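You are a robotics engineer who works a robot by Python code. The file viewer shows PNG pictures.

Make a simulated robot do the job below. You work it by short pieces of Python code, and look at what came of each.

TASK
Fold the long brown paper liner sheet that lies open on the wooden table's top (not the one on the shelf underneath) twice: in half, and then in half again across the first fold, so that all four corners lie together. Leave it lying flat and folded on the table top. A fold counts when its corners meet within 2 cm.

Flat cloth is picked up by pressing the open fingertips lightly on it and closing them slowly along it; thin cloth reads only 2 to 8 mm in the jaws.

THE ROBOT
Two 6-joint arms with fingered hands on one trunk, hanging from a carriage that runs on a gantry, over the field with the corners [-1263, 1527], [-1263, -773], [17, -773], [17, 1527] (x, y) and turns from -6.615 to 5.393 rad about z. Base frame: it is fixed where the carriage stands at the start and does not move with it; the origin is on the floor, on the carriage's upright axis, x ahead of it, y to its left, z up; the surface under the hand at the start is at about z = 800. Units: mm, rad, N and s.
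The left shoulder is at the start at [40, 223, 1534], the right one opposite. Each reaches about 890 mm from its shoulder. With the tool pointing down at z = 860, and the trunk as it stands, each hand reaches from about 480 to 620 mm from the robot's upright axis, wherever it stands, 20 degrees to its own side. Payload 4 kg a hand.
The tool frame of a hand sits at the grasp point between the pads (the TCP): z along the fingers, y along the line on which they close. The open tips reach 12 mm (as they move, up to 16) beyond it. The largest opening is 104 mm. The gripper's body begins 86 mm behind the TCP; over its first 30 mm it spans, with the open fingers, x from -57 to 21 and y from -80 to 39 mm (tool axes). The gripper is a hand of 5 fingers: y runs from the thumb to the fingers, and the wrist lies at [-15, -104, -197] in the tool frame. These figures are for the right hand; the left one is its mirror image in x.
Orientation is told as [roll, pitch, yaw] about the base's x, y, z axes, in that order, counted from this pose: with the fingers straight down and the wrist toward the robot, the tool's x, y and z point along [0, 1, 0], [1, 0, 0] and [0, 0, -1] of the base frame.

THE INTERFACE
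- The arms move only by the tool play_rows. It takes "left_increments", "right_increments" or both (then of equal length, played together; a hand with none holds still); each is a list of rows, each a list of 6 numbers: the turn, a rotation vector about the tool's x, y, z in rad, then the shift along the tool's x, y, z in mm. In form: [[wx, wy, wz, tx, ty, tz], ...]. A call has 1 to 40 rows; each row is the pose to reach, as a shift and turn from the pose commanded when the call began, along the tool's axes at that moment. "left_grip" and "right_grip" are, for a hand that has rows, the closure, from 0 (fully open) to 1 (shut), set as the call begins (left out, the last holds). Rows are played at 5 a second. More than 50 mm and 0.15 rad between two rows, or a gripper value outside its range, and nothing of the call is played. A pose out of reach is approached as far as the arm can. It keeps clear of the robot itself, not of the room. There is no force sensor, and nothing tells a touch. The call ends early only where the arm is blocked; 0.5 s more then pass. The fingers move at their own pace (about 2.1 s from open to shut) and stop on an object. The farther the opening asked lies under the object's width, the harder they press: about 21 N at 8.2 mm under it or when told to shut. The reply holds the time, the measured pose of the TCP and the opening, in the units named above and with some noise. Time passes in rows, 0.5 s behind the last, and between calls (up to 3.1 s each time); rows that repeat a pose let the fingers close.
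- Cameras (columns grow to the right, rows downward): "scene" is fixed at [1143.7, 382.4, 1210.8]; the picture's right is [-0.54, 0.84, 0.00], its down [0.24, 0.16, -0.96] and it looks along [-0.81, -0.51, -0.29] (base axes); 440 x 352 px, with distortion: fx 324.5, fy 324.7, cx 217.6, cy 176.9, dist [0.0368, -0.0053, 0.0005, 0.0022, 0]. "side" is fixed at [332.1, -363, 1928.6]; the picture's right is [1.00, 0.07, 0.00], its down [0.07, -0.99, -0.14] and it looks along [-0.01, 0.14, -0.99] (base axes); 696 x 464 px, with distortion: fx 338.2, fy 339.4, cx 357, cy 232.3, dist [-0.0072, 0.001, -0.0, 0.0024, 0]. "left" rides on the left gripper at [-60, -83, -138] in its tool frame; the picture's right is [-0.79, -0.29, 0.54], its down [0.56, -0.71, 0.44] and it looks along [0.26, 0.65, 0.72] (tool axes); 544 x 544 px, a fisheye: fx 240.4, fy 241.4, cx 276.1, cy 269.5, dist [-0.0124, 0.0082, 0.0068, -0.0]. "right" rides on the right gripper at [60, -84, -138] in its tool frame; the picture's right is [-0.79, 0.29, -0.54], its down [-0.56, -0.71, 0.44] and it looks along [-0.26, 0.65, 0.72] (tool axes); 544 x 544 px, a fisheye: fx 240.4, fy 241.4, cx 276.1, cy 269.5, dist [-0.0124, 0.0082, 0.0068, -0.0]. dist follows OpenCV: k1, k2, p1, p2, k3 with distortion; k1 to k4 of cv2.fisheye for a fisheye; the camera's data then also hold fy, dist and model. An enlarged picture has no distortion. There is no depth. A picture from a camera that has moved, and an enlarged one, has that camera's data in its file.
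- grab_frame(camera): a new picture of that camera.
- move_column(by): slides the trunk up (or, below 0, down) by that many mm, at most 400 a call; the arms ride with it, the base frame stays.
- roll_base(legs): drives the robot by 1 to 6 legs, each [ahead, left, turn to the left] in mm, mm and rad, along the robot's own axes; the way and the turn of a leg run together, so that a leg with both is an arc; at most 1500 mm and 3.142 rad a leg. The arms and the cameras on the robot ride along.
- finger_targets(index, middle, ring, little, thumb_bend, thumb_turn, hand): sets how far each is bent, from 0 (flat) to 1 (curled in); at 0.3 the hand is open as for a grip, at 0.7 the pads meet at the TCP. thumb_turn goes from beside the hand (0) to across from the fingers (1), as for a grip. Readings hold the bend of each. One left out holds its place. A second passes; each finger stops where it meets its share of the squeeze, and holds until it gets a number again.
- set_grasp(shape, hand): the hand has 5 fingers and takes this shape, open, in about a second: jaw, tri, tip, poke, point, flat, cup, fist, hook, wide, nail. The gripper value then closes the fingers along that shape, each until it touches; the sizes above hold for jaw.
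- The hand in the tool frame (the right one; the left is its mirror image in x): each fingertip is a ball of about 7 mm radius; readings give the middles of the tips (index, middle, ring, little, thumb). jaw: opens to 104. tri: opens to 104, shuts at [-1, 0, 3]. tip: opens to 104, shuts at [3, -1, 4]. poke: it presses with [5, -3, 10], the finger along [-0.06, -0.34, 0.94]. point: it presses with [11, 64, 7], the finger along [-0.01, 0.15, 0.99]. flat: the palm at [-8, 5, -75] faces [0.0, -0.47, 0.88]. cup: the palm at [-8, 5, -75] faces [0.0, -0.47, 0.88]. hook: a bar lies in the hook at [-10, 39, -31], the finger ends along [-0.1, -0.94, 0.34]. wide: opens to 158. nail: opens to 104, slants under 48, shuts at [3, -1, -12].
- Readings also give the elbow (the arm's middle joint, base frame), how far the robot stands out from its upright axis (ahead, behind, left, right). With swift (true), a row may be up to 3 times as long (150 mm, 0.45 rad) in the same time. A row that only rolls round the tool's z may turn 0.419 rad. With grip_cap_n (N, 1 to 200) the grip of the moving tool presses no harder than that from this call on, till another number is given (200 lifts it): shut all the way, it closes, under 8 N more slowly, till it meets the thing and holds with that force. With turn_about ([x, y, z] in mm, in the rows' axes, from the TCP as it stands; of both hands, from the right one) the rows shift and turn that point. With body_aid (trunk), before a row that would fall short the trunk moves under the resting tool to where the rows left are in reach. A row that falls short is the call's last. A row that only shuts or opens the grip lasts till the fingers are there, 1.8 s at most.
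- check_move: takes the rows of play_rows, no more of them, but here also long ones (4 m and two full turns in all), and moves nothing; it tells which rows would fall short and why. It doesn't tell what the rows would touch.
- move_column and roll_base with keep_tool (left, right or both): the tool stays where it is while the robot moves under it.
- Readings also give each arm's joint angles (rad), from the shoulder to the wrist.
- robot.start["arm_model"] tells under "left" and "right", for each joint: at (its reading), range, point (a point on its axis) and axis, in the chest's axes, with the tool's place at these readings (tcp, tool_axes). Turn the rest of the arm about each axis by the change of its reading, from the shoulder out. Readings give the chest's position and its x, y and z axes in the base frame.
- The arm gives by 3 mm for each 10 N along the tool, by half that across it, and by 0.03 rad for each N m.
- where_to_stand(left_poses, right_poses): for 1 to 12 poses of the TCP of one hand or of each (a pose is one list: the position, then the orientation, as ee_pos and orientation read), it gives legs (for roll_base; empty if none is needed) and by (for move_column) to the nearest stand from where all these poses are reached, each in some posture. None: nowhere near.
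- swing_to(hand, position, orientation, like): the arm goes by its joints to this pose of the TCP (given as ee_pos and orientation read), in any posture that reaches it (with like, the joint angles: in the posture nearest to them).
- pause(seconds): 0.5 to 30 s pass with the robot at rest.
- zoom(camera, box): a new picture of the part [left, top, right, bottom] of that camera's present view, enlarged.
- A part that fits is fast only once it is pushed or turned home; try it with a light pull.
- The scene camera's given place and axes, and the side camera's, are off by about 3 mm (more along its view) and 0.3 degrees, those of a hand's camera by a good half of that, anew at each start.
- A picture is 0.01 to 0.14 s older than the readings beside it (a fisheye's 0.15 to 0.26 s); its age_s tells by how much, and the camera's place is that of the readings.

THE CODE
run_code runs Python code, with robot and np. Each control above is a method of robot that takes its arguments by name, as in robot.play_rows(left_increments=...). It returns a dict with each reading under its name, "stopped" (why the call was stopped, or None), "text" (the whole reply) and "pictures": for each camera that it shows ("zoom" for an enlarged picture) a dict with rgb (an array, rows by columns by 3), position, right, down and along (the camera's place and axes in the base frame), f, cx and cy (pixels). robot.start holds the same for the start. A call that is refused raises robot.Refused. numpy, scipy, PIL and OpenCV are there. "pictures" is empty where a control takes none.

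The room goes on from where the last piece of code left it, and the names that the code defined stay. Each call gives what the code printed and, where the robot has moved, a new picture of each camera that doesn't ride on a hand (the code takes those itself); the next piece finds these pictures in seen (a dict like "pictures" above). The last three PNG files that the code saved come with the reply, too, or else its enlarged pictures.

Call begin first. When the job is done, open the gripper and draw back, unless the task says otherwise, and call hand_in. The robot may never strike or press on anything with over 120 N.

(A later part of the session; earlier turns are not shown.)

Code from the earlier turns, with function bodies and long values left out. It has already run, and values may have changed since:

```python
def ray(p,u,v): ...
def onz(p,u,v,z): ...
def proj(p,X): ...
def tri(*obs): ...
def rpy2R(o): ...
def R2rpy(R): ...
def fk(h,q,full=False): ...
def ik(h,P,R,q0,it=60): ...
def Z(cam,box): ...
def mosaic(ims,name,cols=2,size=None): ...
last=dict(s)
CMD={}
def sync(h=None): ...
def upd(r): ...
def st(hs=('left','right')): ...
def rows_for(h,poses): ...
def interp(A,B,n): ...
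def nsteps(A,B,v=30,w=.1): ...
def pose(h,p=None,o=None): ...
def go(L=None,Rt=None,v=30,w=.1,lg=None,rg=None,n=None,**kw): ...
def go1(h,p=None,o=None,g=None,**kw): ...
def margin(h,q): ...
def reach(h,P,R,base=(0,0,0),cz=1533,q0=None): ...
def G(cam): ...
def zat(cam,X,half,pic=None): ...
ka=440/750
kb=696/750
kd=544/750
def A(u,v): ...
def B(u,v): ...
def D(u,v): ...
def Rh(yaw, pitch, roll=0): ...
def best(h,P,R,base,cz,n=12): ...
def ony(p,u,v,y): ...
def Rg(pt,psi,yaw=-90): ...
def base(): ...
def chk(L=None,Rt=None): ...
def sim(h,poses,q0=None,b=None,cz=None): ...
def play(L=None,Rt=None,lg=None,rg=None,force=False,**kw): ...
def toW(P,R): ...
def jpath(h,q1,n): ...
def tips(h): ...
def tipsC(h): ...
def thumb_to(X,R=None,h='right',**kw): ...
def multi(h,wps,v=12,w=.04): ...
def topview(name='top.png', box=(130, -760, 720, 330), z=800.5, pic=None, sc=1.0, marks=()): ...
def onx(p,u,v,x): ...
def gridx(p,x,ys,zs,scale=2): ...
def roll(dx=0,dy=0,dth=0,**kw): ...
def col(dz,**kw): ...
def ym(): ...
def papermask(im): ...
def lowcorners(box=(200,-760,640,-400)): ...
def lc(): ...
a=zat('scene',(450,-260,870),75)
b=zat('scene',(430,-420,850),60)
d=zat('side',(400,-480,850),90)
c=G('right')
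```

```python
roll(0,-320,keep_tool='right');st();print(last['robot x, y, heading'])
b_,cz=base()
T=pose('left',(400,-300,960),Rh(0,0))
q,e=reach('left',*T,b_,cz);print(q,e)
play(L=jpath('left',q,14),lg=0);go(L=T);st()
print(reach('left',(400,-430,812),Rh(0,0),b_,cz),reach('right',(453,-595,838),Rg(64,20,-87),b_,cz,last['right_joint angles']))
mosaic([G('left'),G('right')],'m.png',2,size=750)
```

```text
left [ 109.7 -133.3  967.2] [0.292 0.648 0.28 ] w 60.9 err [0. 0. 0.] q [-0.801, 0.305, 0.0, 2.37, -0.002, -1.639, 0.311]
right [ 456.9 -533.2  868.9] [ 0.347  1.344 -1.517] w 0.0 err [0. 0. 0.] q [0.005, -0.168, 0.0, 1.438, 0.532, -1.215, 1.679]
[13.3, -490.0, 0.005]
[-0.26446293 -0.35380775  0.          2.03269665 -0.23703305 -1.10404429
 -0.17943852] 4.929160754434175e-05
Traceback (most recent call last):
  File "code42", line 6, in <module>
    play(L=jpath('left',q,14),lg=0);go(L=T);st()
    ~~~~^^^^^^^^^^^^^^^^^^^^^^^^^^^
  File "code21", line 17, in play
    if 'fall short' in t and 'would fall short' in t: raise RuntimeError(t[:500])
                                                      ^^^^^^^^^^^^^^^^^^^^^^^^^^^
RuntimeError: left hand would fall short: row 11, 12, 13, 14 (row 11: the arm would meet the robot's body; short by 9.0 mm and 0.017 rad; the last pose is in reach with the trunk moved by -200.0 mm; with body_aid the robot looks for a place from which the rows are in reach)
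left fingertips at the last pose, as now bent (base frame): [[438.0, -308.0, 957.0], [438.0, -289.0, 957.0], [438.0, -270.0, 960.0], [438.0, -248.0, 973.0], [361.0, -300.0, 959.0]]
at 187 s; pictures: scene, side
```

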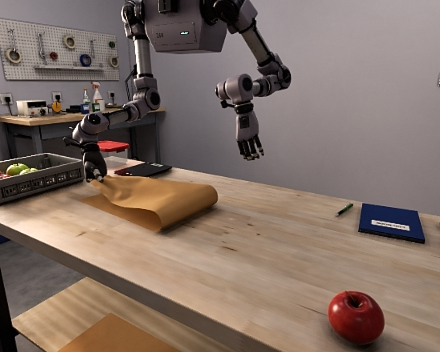

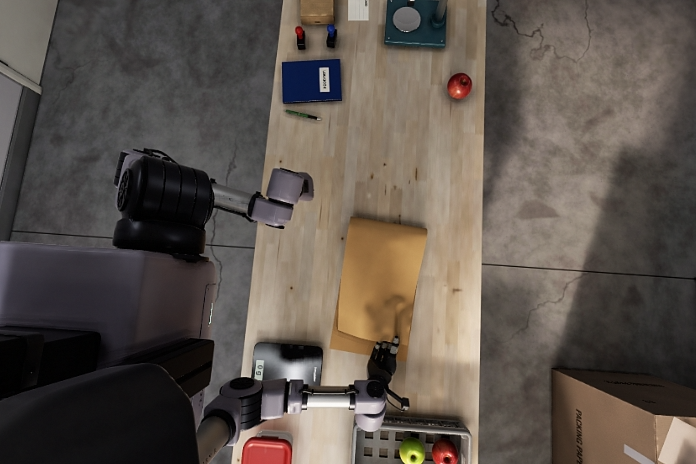

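```python
for cz in (1458,1510):
  for yb in (-490,-540):
    print(cz,yb,'right',reach('right',(453,-595,838),Rg(64,20,-87),(13,yb,0),cz,last['right_joint angles'])[0].round(2))
    for y,yaw,roll_ in [(-330,0,0),(-330,-25,0),(-280,0,0),(-380,-45,0),(-380,-90,0)]:
        print('   ',y,yaw,[ (reach('left',(400,y,z),Rh(yaw,0,roll_),(13,yb,0),cz,[0,0,0,1.5,0.5 if yaw<0 else 0,-.7,-.5 if yaw<0 else 0])[0][[1,3,5]].round(2).tolist()) for z in (812,900)])
```

```text
1458 -490 right [-0.01 -0.13  0.    1.42  0.34 -1.17  1.68]
    -330 0 [[-0.28, 1.49, -0.62], [-0.38, 1.83, -0.89]]
    -330 -25 [[-0.17, 1.57, -0.81], [-0.23, 1.89, -1.08]]
    -280 0 [[-0.16, 1.53, -0.66], [-0.21, 1.87, -0.94]]
    -380 -45 [[-0.21, 1.53, -0.98], [-0.29, 1.84, -1.25]]
    -380 -90 [[-0.13, 1.32, -1.43], [-0.17, 1.66, -1.69]]
1458 -540 right [-0.   -0.24  0.    1.39  0.23 -1.13  1.69]
    -330 0 [[-0.16, 1.53, -0.66], [-0.21, 1.87, -0.94]]
    -330 -25 [[-0.04, 1.59, -0.83], [-0.06, 1.91, -1.09]]
    -280 0 [[-0.03, 1.55, -0.67], [-0.04, 1.88, -0.95]]
    -380 -45 [[-0.09, 1.56, -1.01], [-0.12, 1.87, -1.26]]
    -380 -90 [[-0.02, 1.33, -1.46], [-0.02, 1.68, -1.7]]
1510 -490 right [ 0.06 -0.11  0.    1.17  0.4  -1.    1.61]
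    -330 0 [[-0.23, 1.23, -0.44], [-0.32, 1.64, -0.73]]
    -330 -25 [[-0.14, 1.34, -0.65], [-0.19, 1.71, -0.92]]
    -280 0 [[-0.13, 1.28, -0.47], [-0.18, 1.68, -0.77]]
    -380 -45 [[-0.18, 1.3, -0.82], [-0.24, 1.67, -1.09]]
    -380 -90 [[-0.11, 1.04, -1.26], [-0.15, 1.47, -1.54]]
1510 -540 right [ 0.07 -0.21  0.    1.13  0.29 -0.95  1.64]
    -330 0 [[-0.13, 1.28, -0.47], [-0.18, 1.68, -0.77]]
    -330 -25 [[-0.03, 1.36, -0.67], [-0.04, 1.73, -0.93]]
    -280 0 [[-0.02, 1.3, -0.49], [-0.03, 1.69, -0.79]]
    -380 -45 [[-0.07, 1.32, -0.86], [-0.1, 1.69, -1.11]]
    -380 -90 [[-0.01, 1.05, -1.3], [-0.02, 1.49, -1.56]]
at 187 s; pictures: none, as the robot has not moved
```

```python
roll(0,-25,keep_tool='right')
b_,cz=base()
T=pose('left',(400,-220,940),Rh(0,0))
q,e=reach('left',*T,b_,cz);print(q,e)
play(L=jpath('left',q,14),lg=0);go(L=T)
play(Rt=multi('right',[((455,-575,850),Rg(77,20,-87))],v=5,w=.03));st()
b=zat('scene',(430,-520,830),45);d=zat('side',(400,-560,830),60);c=G('right');e=G('left')
mosaic([b,d,c,e],'m.png',2,size=750)
```

```text
[-0.27994379  0.02986663  0.          2.00514654  0.02563435 -1.07915224
  0.00553136] 0.0005880062362631945
left [ 399.6 -221.8  941. ] [-0.004 -0.002 -0.001] w 98.4 err [-0.4 -1.8  1. ] q [-0.286, 0.045, 0.0, 2.009, 0.038, -1.075, 0.014]
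right [ 454.8 -575.2  850. ] [ 0.345  1.344 -1.517] w 0.0 err [-0.2 -0.2  0. ] q [0.016, -0.089, 0.0, 1.379, 0.625, -1.18, 1.641]
at 194 s; pictures: scene, side, m.png
```

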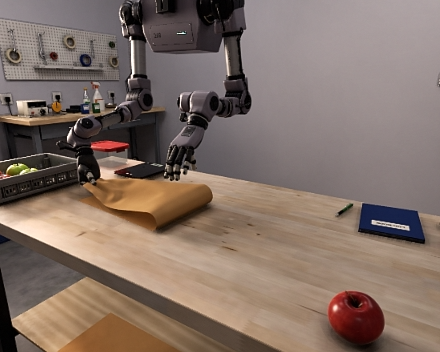

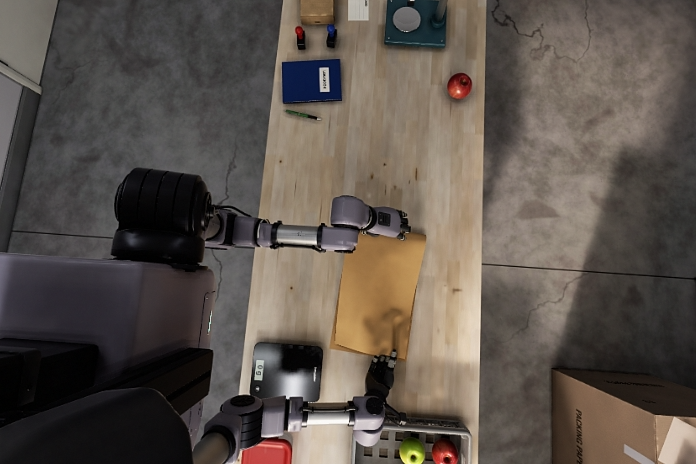

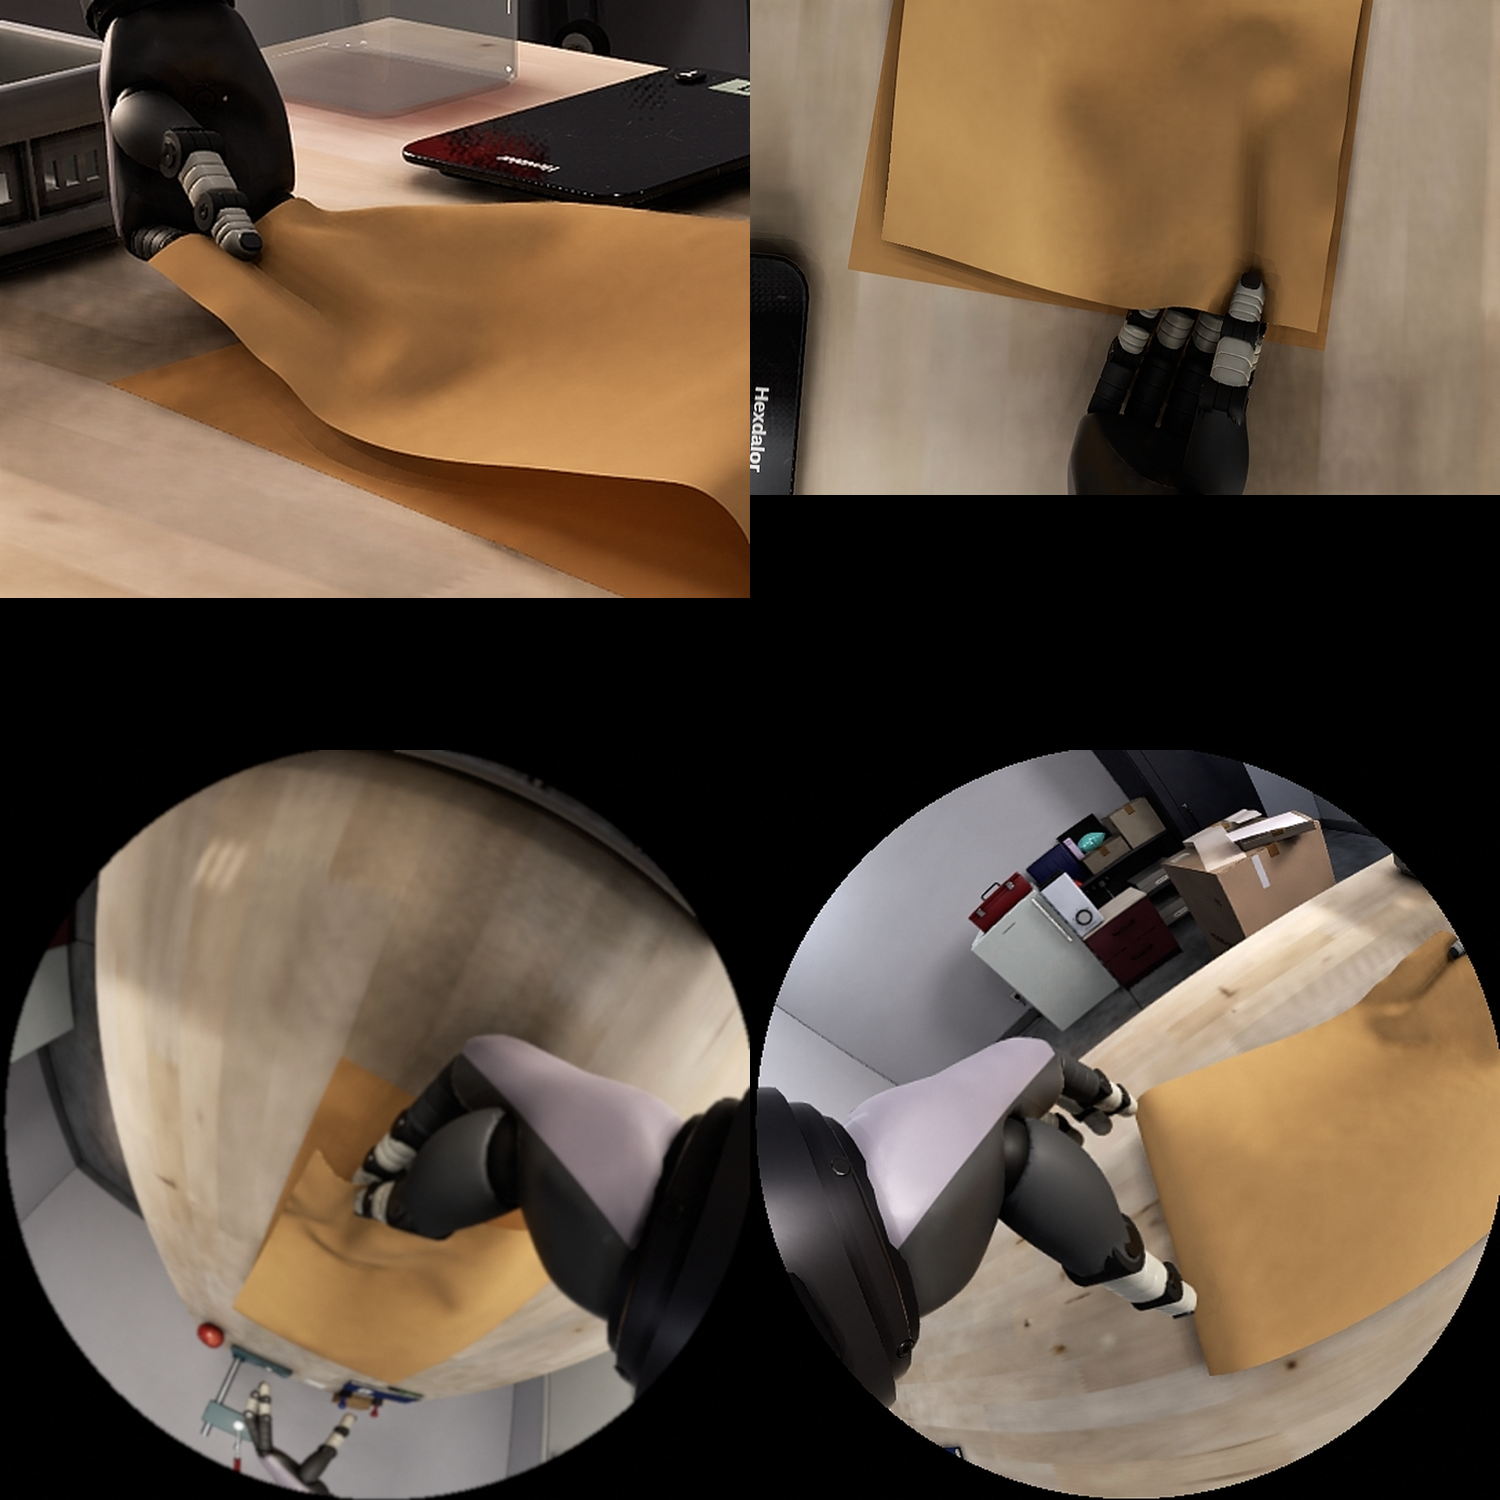

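```python
play(Rt=multi('right',[((452,-589,842),Rg(77,20,-87))],v=3,w=.03));st(['right'])
d=zat('side',(400,-560,830),60)
RL=Rh(-5,0)
go1('left',(410,-310,900),RL,v=15)
go1('left',(410,-310,835),RL,v=6)
b=zat('scene',(430,-380,830),70)
go1('left',(410,-310,813),RL,v=4);st()
b2=zat('scene',(430,-380,830),70);d2=zat('side',(400,-560,830),60)
mosaic([b,d,b2,d2],'m.png',2,size=750)
```

```text
right [ 452.6 -589.8  842.5] [ 0.345  1.347 -1.518] w 0.0 err [ 0.6 -0.8  0.5] q [0.017, -0.056, 0.0, 1.354, 0.665, -1.168, 1.621]
Traceback (most recent call last):
  File "code45", line 5, in <module>
    go1('left',(410,-310,900),RL,v=15)
    ~~~^^^^^^^^^^^^^^^^^^^^^^^^^^^^^^^
  File "code5", line 49, in go1
    if h=='left': return go(L=pose(h,p,o),lg=g,**kw)
                         ~~^^^^^^^^^^^^^^^^^^^^^^^^^
  File "code5", line 47, in go
    return play(interp(CMD['left'],L,n) if L is not None else None,interp(CMD['right'],Rt,n) if Rt is not None else None,lg,rg,**kw)
  File "code21", line 17, in play
    if 'fall short' in t and 'would fall short' in t: raise RuntimeError(t[:500])
                                                      ^^^^^^^^^^^^^^^^^^^^^^^^^^^
RuntimeError: left hand would fall short: row 6, 7 (row 6: the arm would meet the robot's body; short by 4.0 mm and 0.0 rad; the last pose is in reach with the trunk moved by 100.0 mm; with body_aid the robot looks for a place from which the rows are in reach)
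left fingertips at the last pose, as now bent (base frame): [[467.0, -327.0, 897.0], [469.0, -306.0, 896.0], [471.0, -285.0, 899.0], [469.0, -261.0, 918.0], [351.0, -306.0, 898.0]]
at 195 s; pictures: scene, side, 252_zoom.png
```

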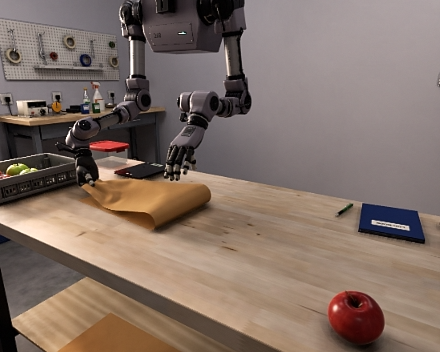

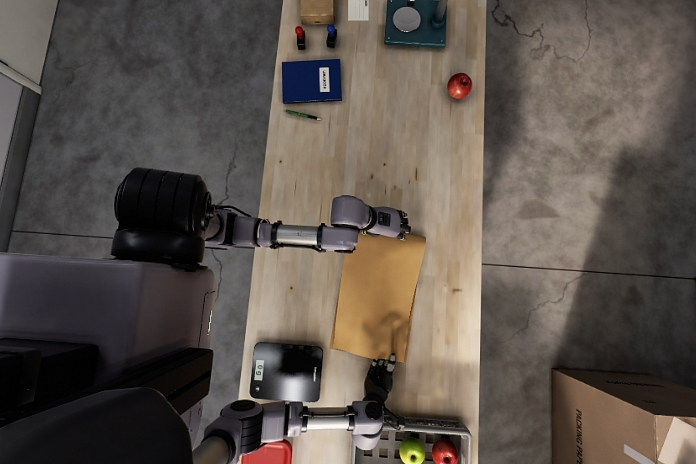

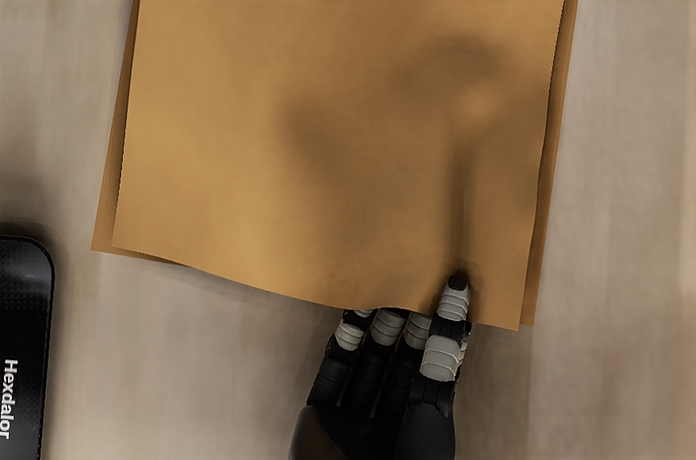

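```python
RL=Rh(-6,0,-8)
go1('left',(412,-300,895),RL,v=15)
go1('left',(412,-303,835),RL,v=6)
b=zat('scene',(430,-380,830),70)
go1('left',(412,-303,813),RL,v=4);st();print(tips('left').round(1))
b2=zat('scene',(430,-380,830),70);d2=zat('side',(400,-560,830),60)
mosaic([b,d,b2,d2],'m.png',2,size=750)
```

```text
left [ 412.1 -304.   813.7] [-0.137 -0.003 -0.103] w 98.4 err [ 0.1 -1.   0.7] q [-0.183, -0.089, 0.0, 1.545, 0.169, -0.735, -0.197]
right [ 452.6 -589.9  842.3] [ 0.348  1.347 -1.517] w 0.0 err [ 0.6 -0.9  0.3] q [0.017, -0.056, 0.0, 1.354, 0.665, -1.166, 1.621]
[[ 468.4 -320.5  812.9]
 [ 471.5 -300.5  807.8]
 [ 473.5 -279.6  808. ]
 [ 472.4 -252.6  824. ]
 [ 352.7 -297.9  812.6]]
at 202 s; pictures: scene, side, m.png
```

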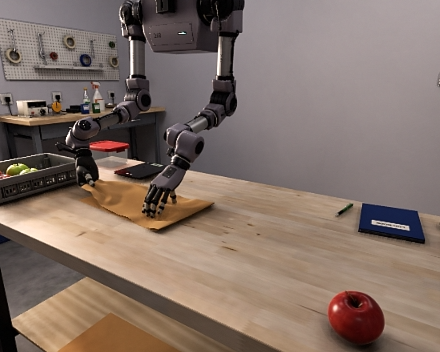

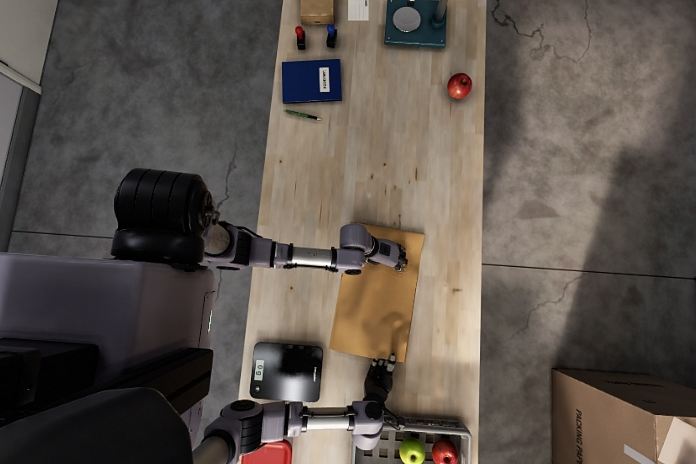

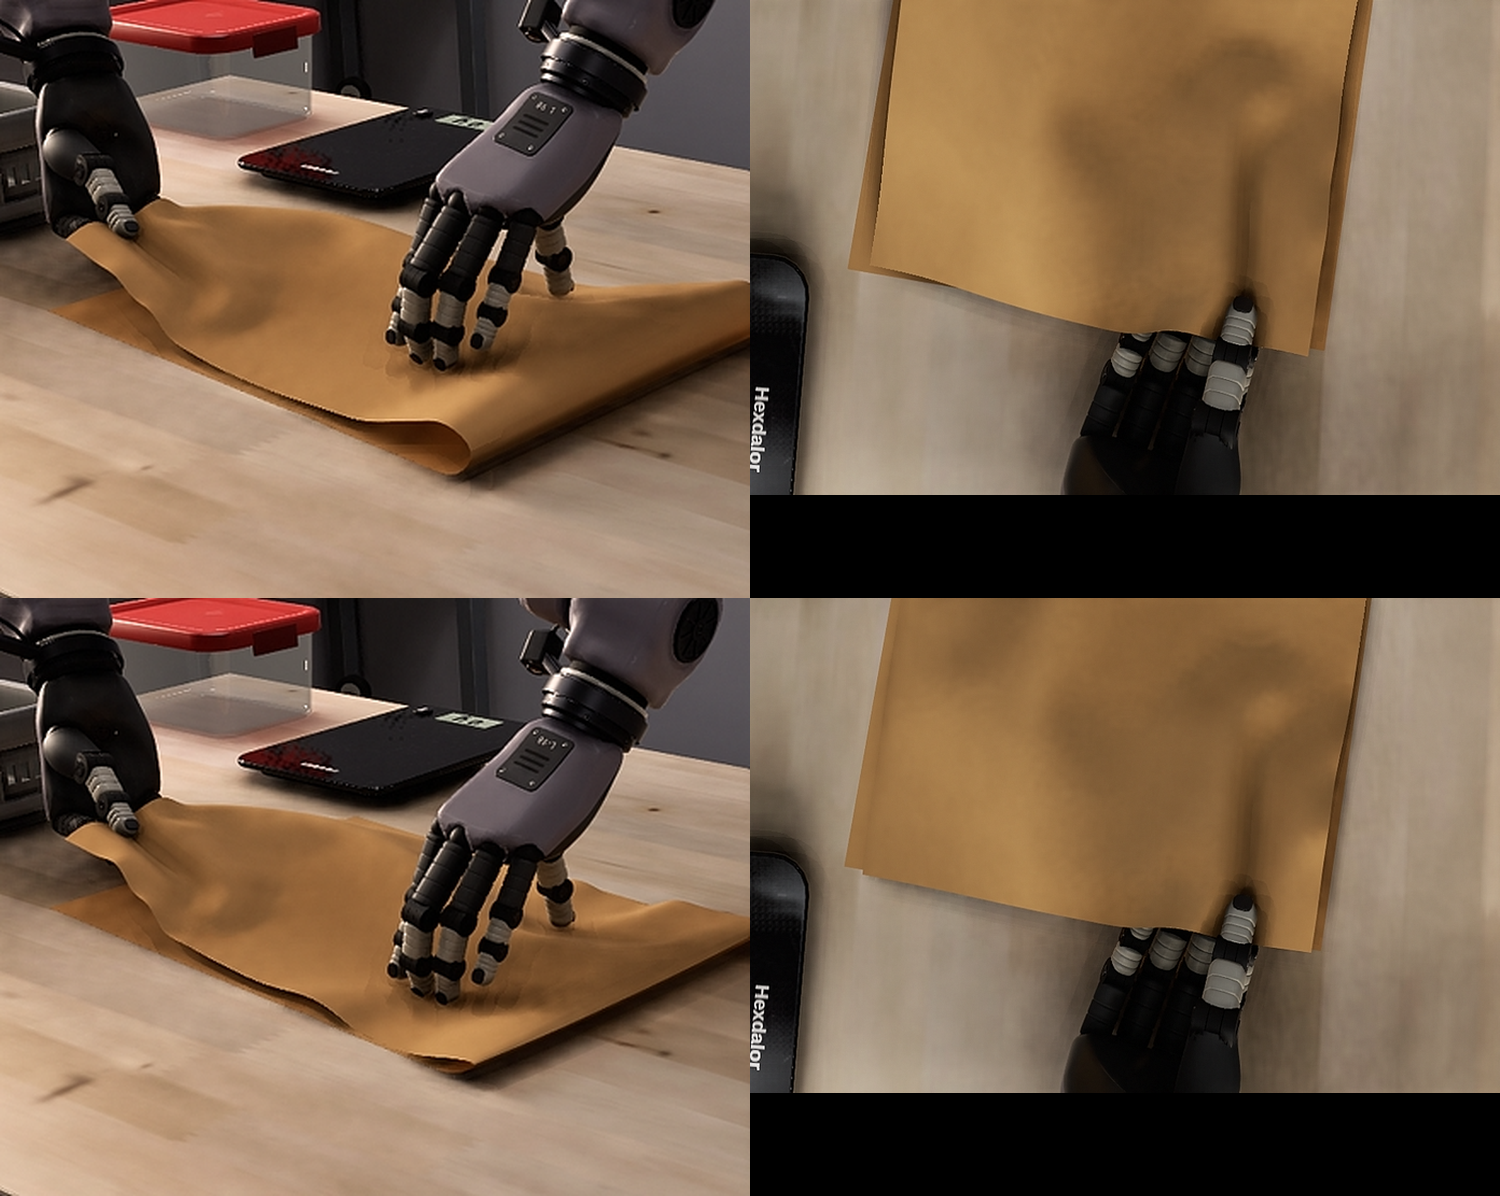

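```python
go1('left',(412,-303,811.5),RL,n=2)
r=upd(robot.finger_targets(thumb_bend=0.35,hand='right'));print(last['right_fingertips'])
play(Rt=multi('right',[((449,-612,838),Rg(66,20,-87)),((447,-630,836),Rg(54,20,-87))],v=4,w=.035));st()
b2=zat('scene',(430,-520,830),50);d2=zat('side',(400,-560,830),60)
mosaic([b2,d2,G('right'),zat('scene',(450,-200,810),40)],'m.png',2,size=750)
```

```text
[[4.3, -6.1, -0.9], [-11.0, -5.2, 2.5], [-25.8, -0.9, 1.6], [-43.2, 0.9, -11.6], [-8.4, -42.4, 5.4]]
left [ 411.9 -304.   813.3] [-0.138 -0.004 -0.103] w 93.8 err [-0.1 -1.   1.8] q [-0.183, -0.087, 0.0, 1.543, 0.175, -0.737, -0.199]
right [ 447.9 -630.1  836.4] [ 0.345  0.946 -1.52 ] w 33.3 err [ 0.9 -0.1  0.4] q [-0.04, -0.157, 0.0, 1.466, 0.133, -1.169, 1.712]
at 208 s; pictures: scene, side, m.png
```

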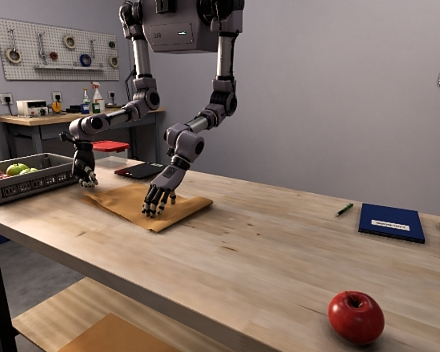

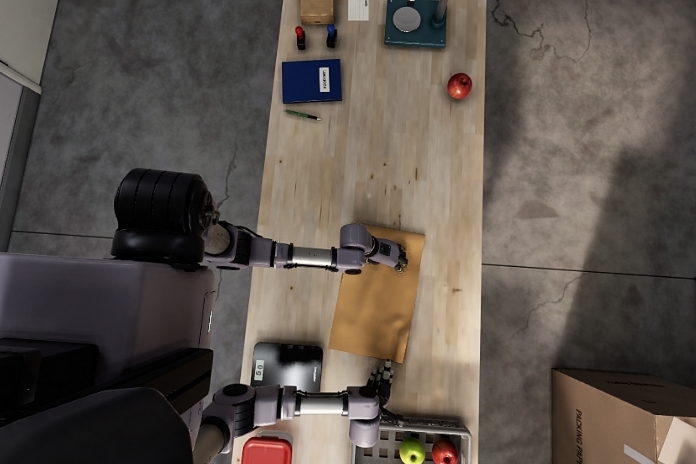

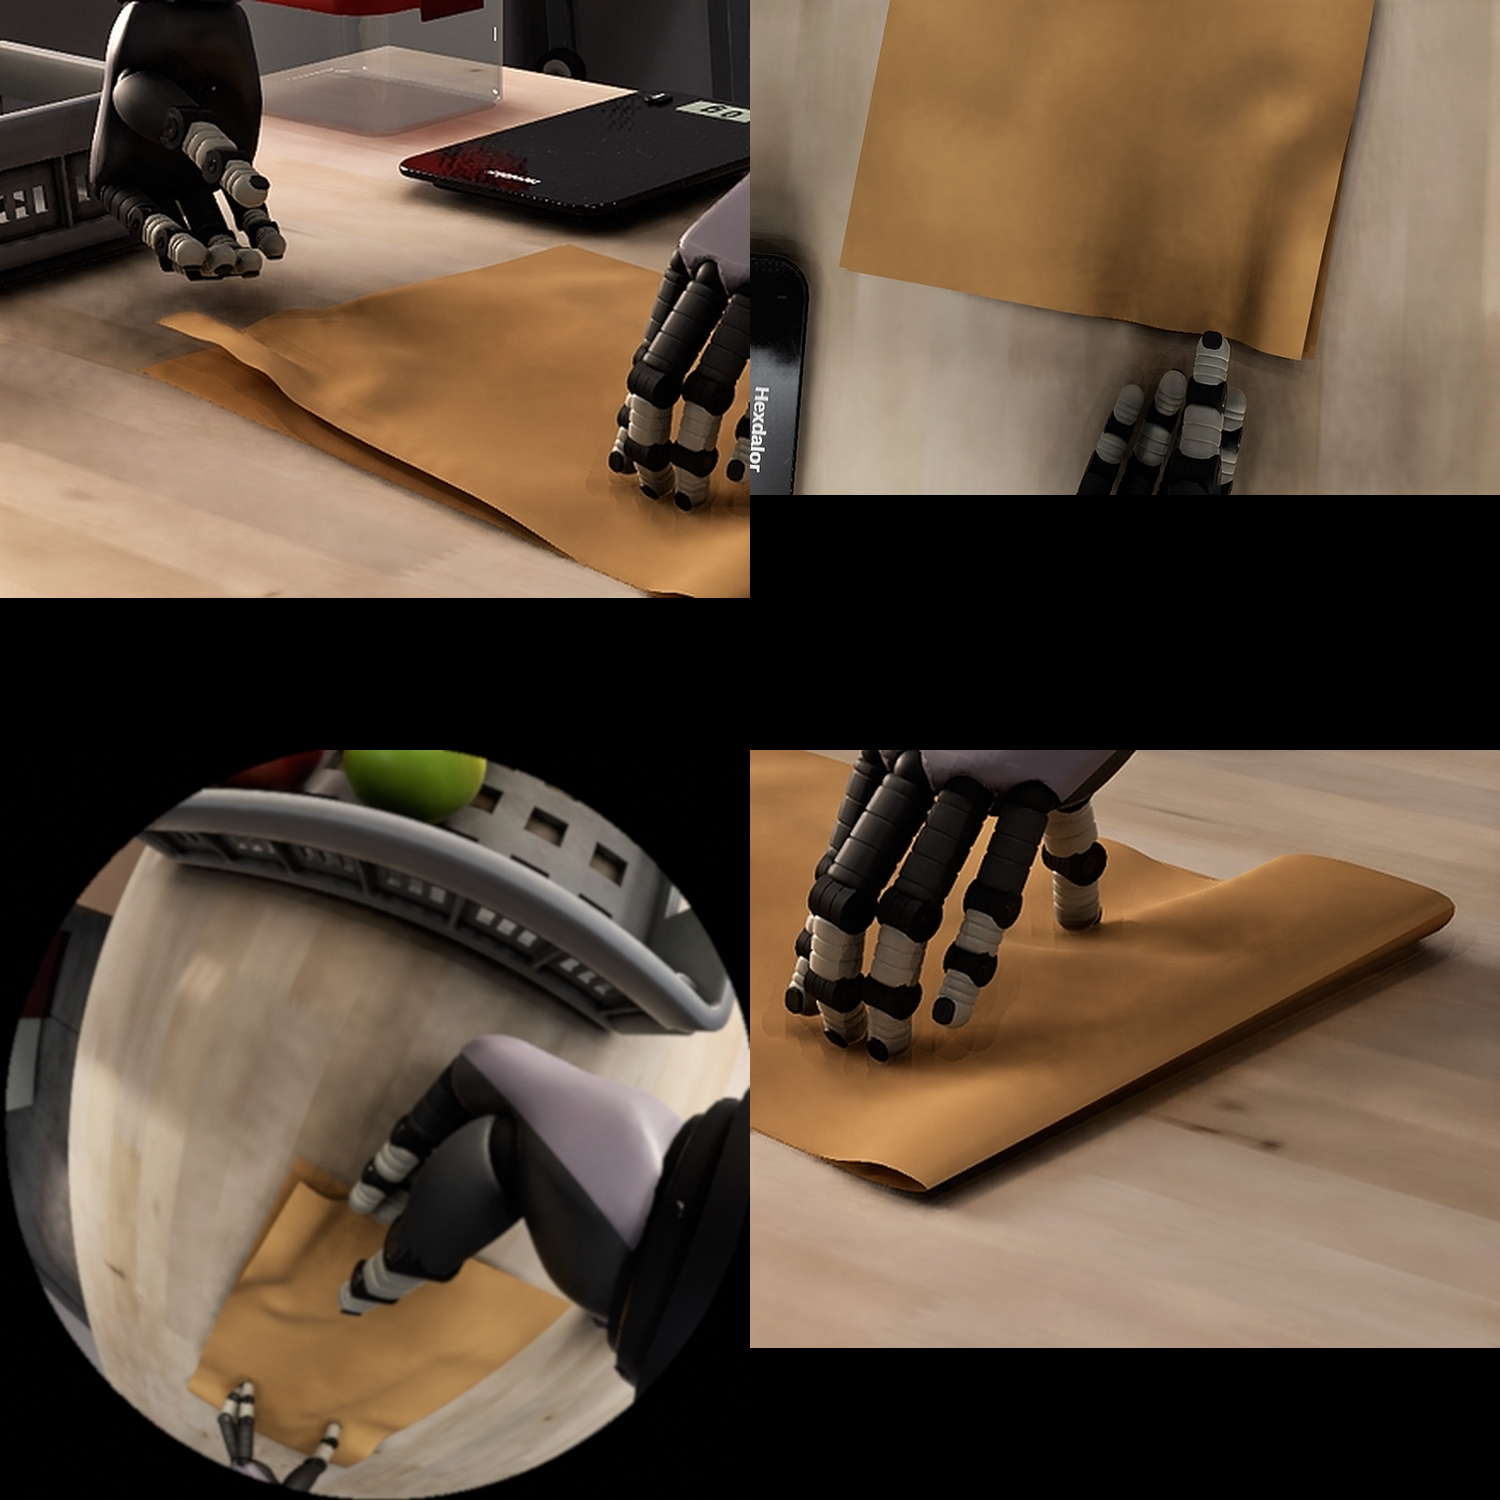

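```python
play(Rt=multi('right',[((447,-635,900),Rg(45,20,-87)),((430,-720,1000),Rg(20,10,-70))],v=15,w=.06))
go1('left',(412,-303,830),RL,v=4)
go1('left',(412,-280,900),RL,v=12)
go1('left',(400,-60,950),Rh(0,0),v=30)
st()
_=topview('top.png',(200,-680,640,-100),sc=1.5)
mosaic([zat('scene',(450,-220,810),45),zat('scene',(420,-450,810),55)],'m.png',2,size=750)
```

```text
Traceback (most recent call last):
  File "code48", line 2, in <module>
    play(Rt=multi('right',[((447,-635,900),Rg(45,20,-87)),((430,-720,1000),Rg(20,10,-70))],v=15,w=.06))
    ~~~~^^^^^^^^^^^^^^^^^^^^^^^^^^^^^^^^^^^^^^^^^^^^^^^^^^^^^^^^^^^^^^^^^^^^^^^^^^^^^^^^^^^^^^^^^^^^^^^
  File "code21", line 17, in play
    if 'fall short' in t and 'would fall short' in t: raise RuntimeError(t[:500])
                                                      ^^^^^^^^^^^^^^^^^^^^^^^^^^^
RuntimeError: right hand would fall short: row 3, 4, 5, 6, 7, 8, 9, 10, 11, 12, 13, 14, 15, 16 (row 3: the arm would meet the robot's body; short by 12.0 mm and 0.035 rad; the last pose is in reach with the trunk moved by 150.0 mm; with body_aid the robot looks for a place from which the rows are in reach)
right fingertips at the last pose, as now bent (base frame): [[434.0, -714.0, 1003.0], [420.0, -719.0, 998.0], [406.0, -727.0, 995.0], [390.0, -739.0, 1003.0], [405.0, -676.0, 1014.0]]
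at 209 s; pictures: scene, side
```

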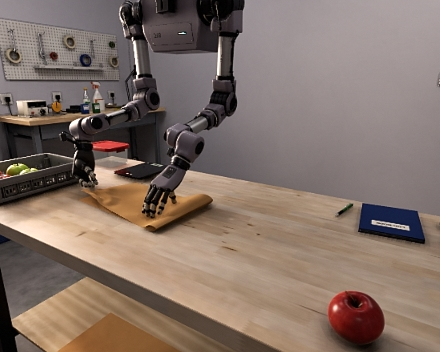

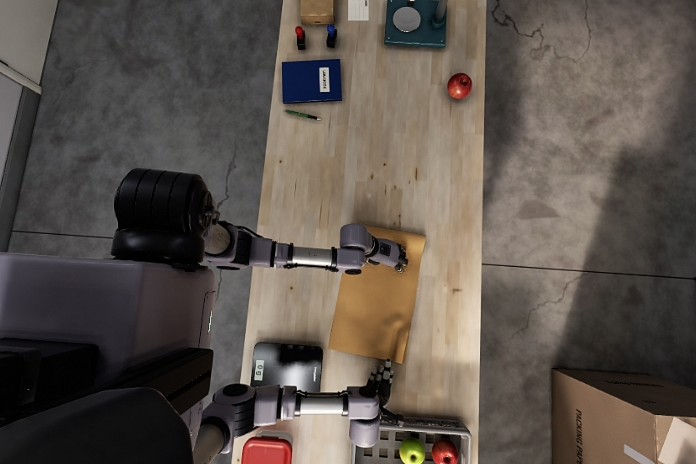

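```python
go1('left',(412,-303,830),RL,v=4)
go1('left',(412,-280,880),RL,v=12)
col(140)
roll(0,170)
def jgo(h,P,R,q0=None,g=None,vq=.09):
    b_,cz=base();q,e=reach(h,P,R,b_,cz,q0);assert e<5e-3,(q,e)
    n=max(2,int(np.ceil(np.abs(q-last[h+'_joint angles']).max()/vq)))
    pp=jpath(h,q,n)
    while max(nsteps(a_,b_,45,.14) for a_,b_ in zip([CMD[h]]+pp[:-1],pp))>1 and n<80:
        n+=3;pp=jpath(h,q,n)
    print('min z',min(p[2] for p,_ in pp).round())
    pp.append((np.array(P,float),R))
    return play(L=pp,lg=g) if h=='left' else play(Rt=pp,rg=g)
jgo('right',(420,-720,1060),Rh(0,0),g=0)
go1('left',(400,20,1030),Rh(0,0),v=30)
st();print(base())
_=topview('top.png',(200,-680,640,-100),sc=1.5)
mosaic([zat('scene',(450,-220,810),45),zat('scene',(420,-450,810),55)],'m.png',2,size=750)
```

```text
min z 977.0
left [ 399.4   19.7 1031.2] [-0.006 -0.004 -0.001] w 103.7 err [-0.6 -0.3  1.2] q [-0.295, 0.279, 0.0, 1.817, 0.223, -0.866, 0.08]
right [ 420.5 -719.8 1060.7] [ 0.003 -0.003 -0.003] w 95.2 err [0.5 0.2 0.7] q [-0.269, 0.419, 0.0, 1.841, 0.316, -0.908, 0.147]
((15.9, -333.2, 0.001), 1595.9)
at 223 s; pictures: scene, side, top.png, m.png
```

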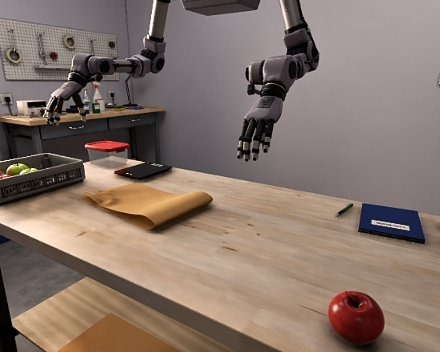

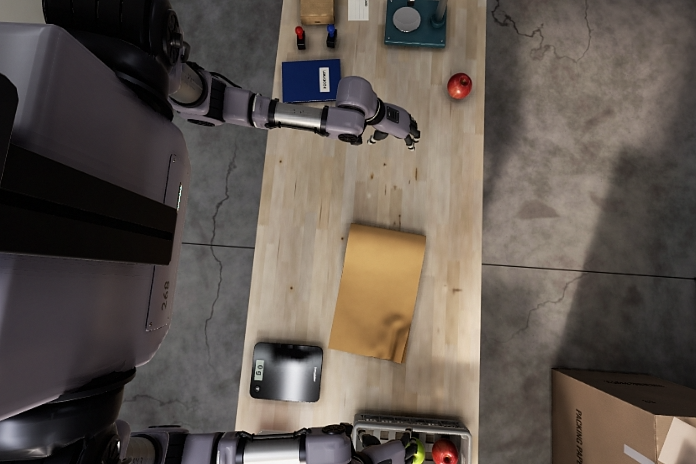

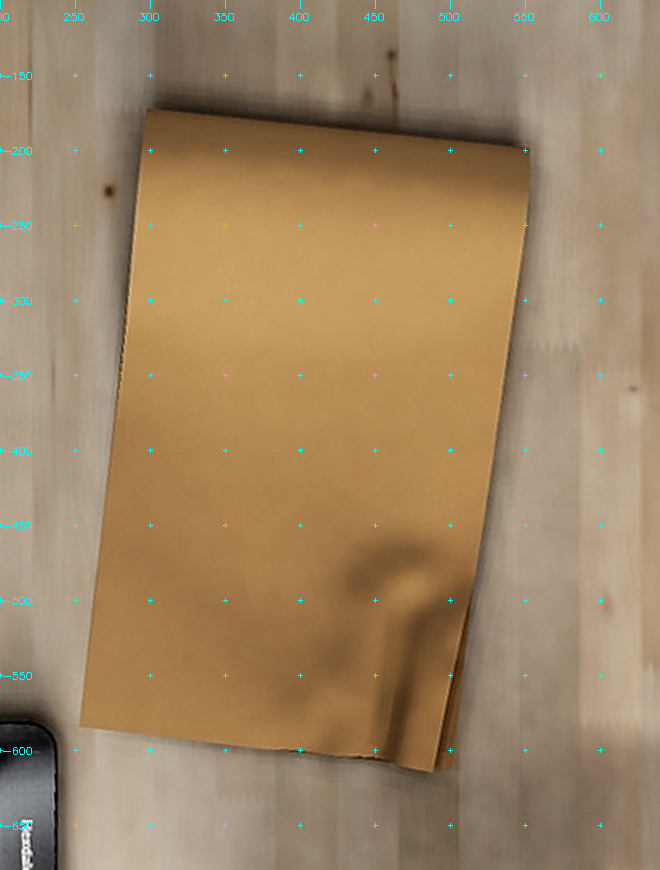

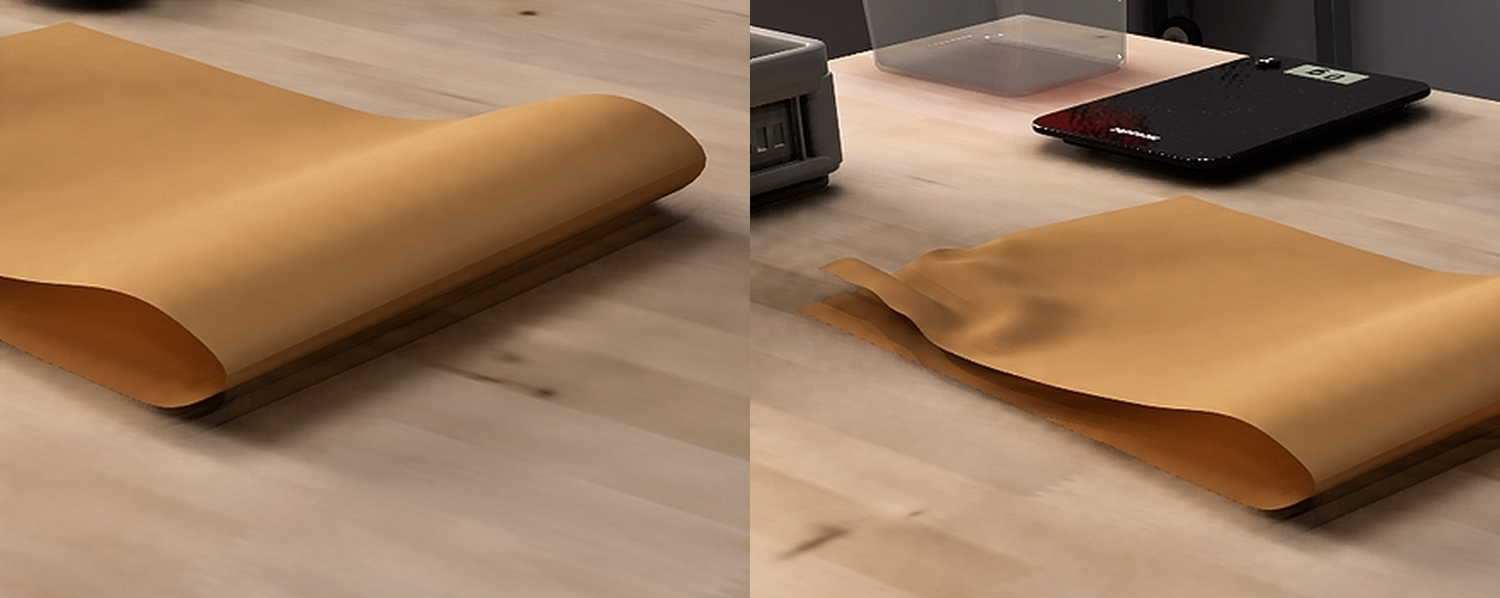

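```python
roll(0,-110);col(-110);st();print(base())
ang=np.radians(-6.3);ex=np.array([np.cos(ang),np.sin(ang),0]);ey=np.array([-np.sin(ang),np.cos(ang),0])
F0=np.array([419,-178,0.])
RL=Rh(-6.3,0,0)
def press(h,P,R,zup=860,zdn=811,hold=2,vup=15,g=None,snap=None):
    P=np.array(P,float)
    pp=multi(h,[((P[0],P[1],zup),R)],v=25,w=.1)
    A_=pp[-1];pp+=interp(A_,(np.array([P[0],P[1],zdn+14]),R),max(1,int((zup-zdn-14)/9)))
    pp+=interp(pp[-1],(np.array([P[0],P[1],zdn]),R),4)+[(np.array([P[0],P[1],zdn]),R)]*hold
    play(L=pp,lg=g) if h=='left' else play(Rt=pp,rg=g)
    print('pressed',last[h+'_ee_pos'],last[h+'_gripper_width'])
    im=snap() if snap else None
    go1(h,(P[0],P[1],zup),R,v=vup)
    return im
sn=lambda: zat('scene',(440,-200,810),45)
go1('left',(410,-200,920),RL,v=30)
a=press('left',F0-45*ey,RL,zup=880,zdn=812,snap=sn);b=sn()
c=press('left',F0-15*ey,RL,zup=870,zdn=811,snap=sn);d=sn()
mosaic([a,b,c,d],'m.png',2,size=750)
```

```text
left [399.8 -91.6 921.5] [0.    0.001 0.002] w 103.7 err [0. 0. 0.] q [-0.291, 0.276, 0.0, 1.815, 0.216, -0.873, 0.079]
right [ 421.4 -832.3  950.7] [ 0.003 -0.003 -0.003] w 95.2 err [0. 0. 0.] q [-0.269, 0.419, 0.0, 1.841, 0.316, -0.908, 0.148]
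((14.4, -450.4, 0.008), 1487.5)
pressed [413.2, -224.6, 811.8] 103.7
pressed [417.3, -193.5, 811.0] 103.5
at 239 s; pictures: scene, side, m.png
```

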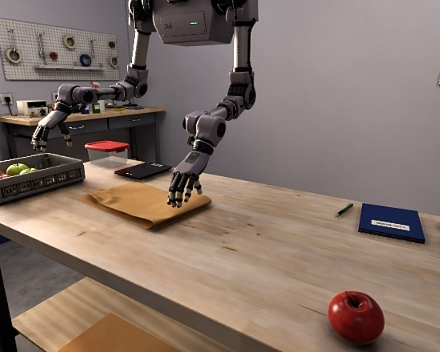

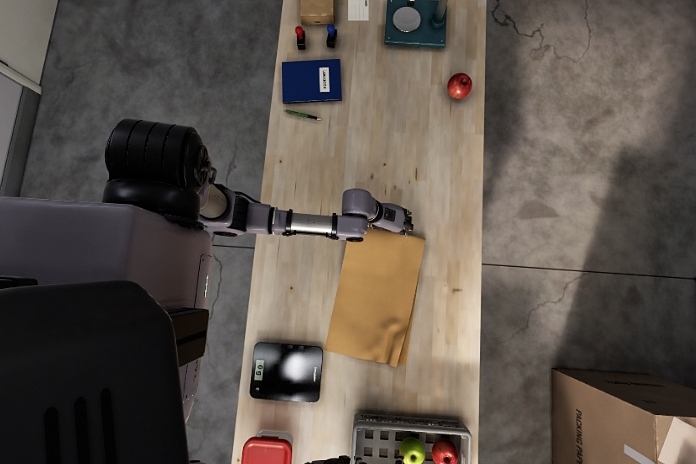

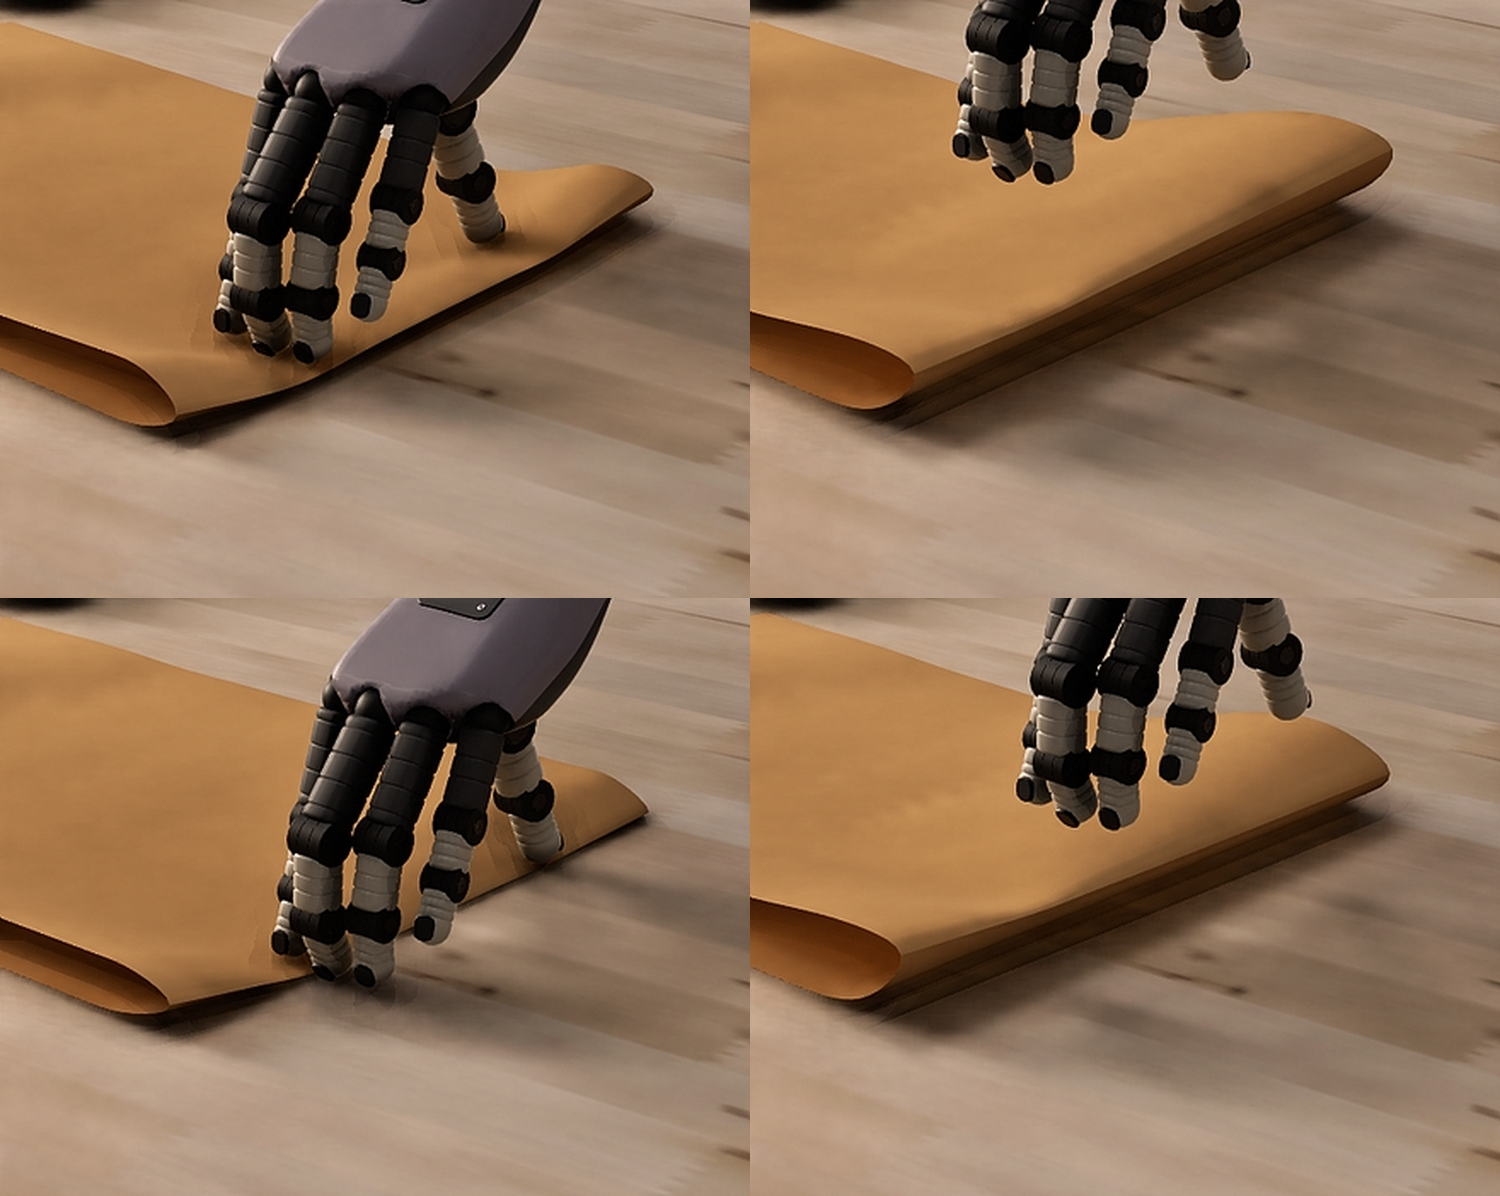

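```python
go(L=pose('left',(400,-40,930),Rh(0,0)),Rt=pose('right',(420,-832,1000)))
_=topview('top.png',(200,-680,640,-100),sc=1.5)
mosaic([zat('scene',(530,-220,815),22),zat('scene',(480,-560,810),30)],'m.png',2,size=750)
```

```text
at 244 s; pictures: scene, side, top.png, m.png
```

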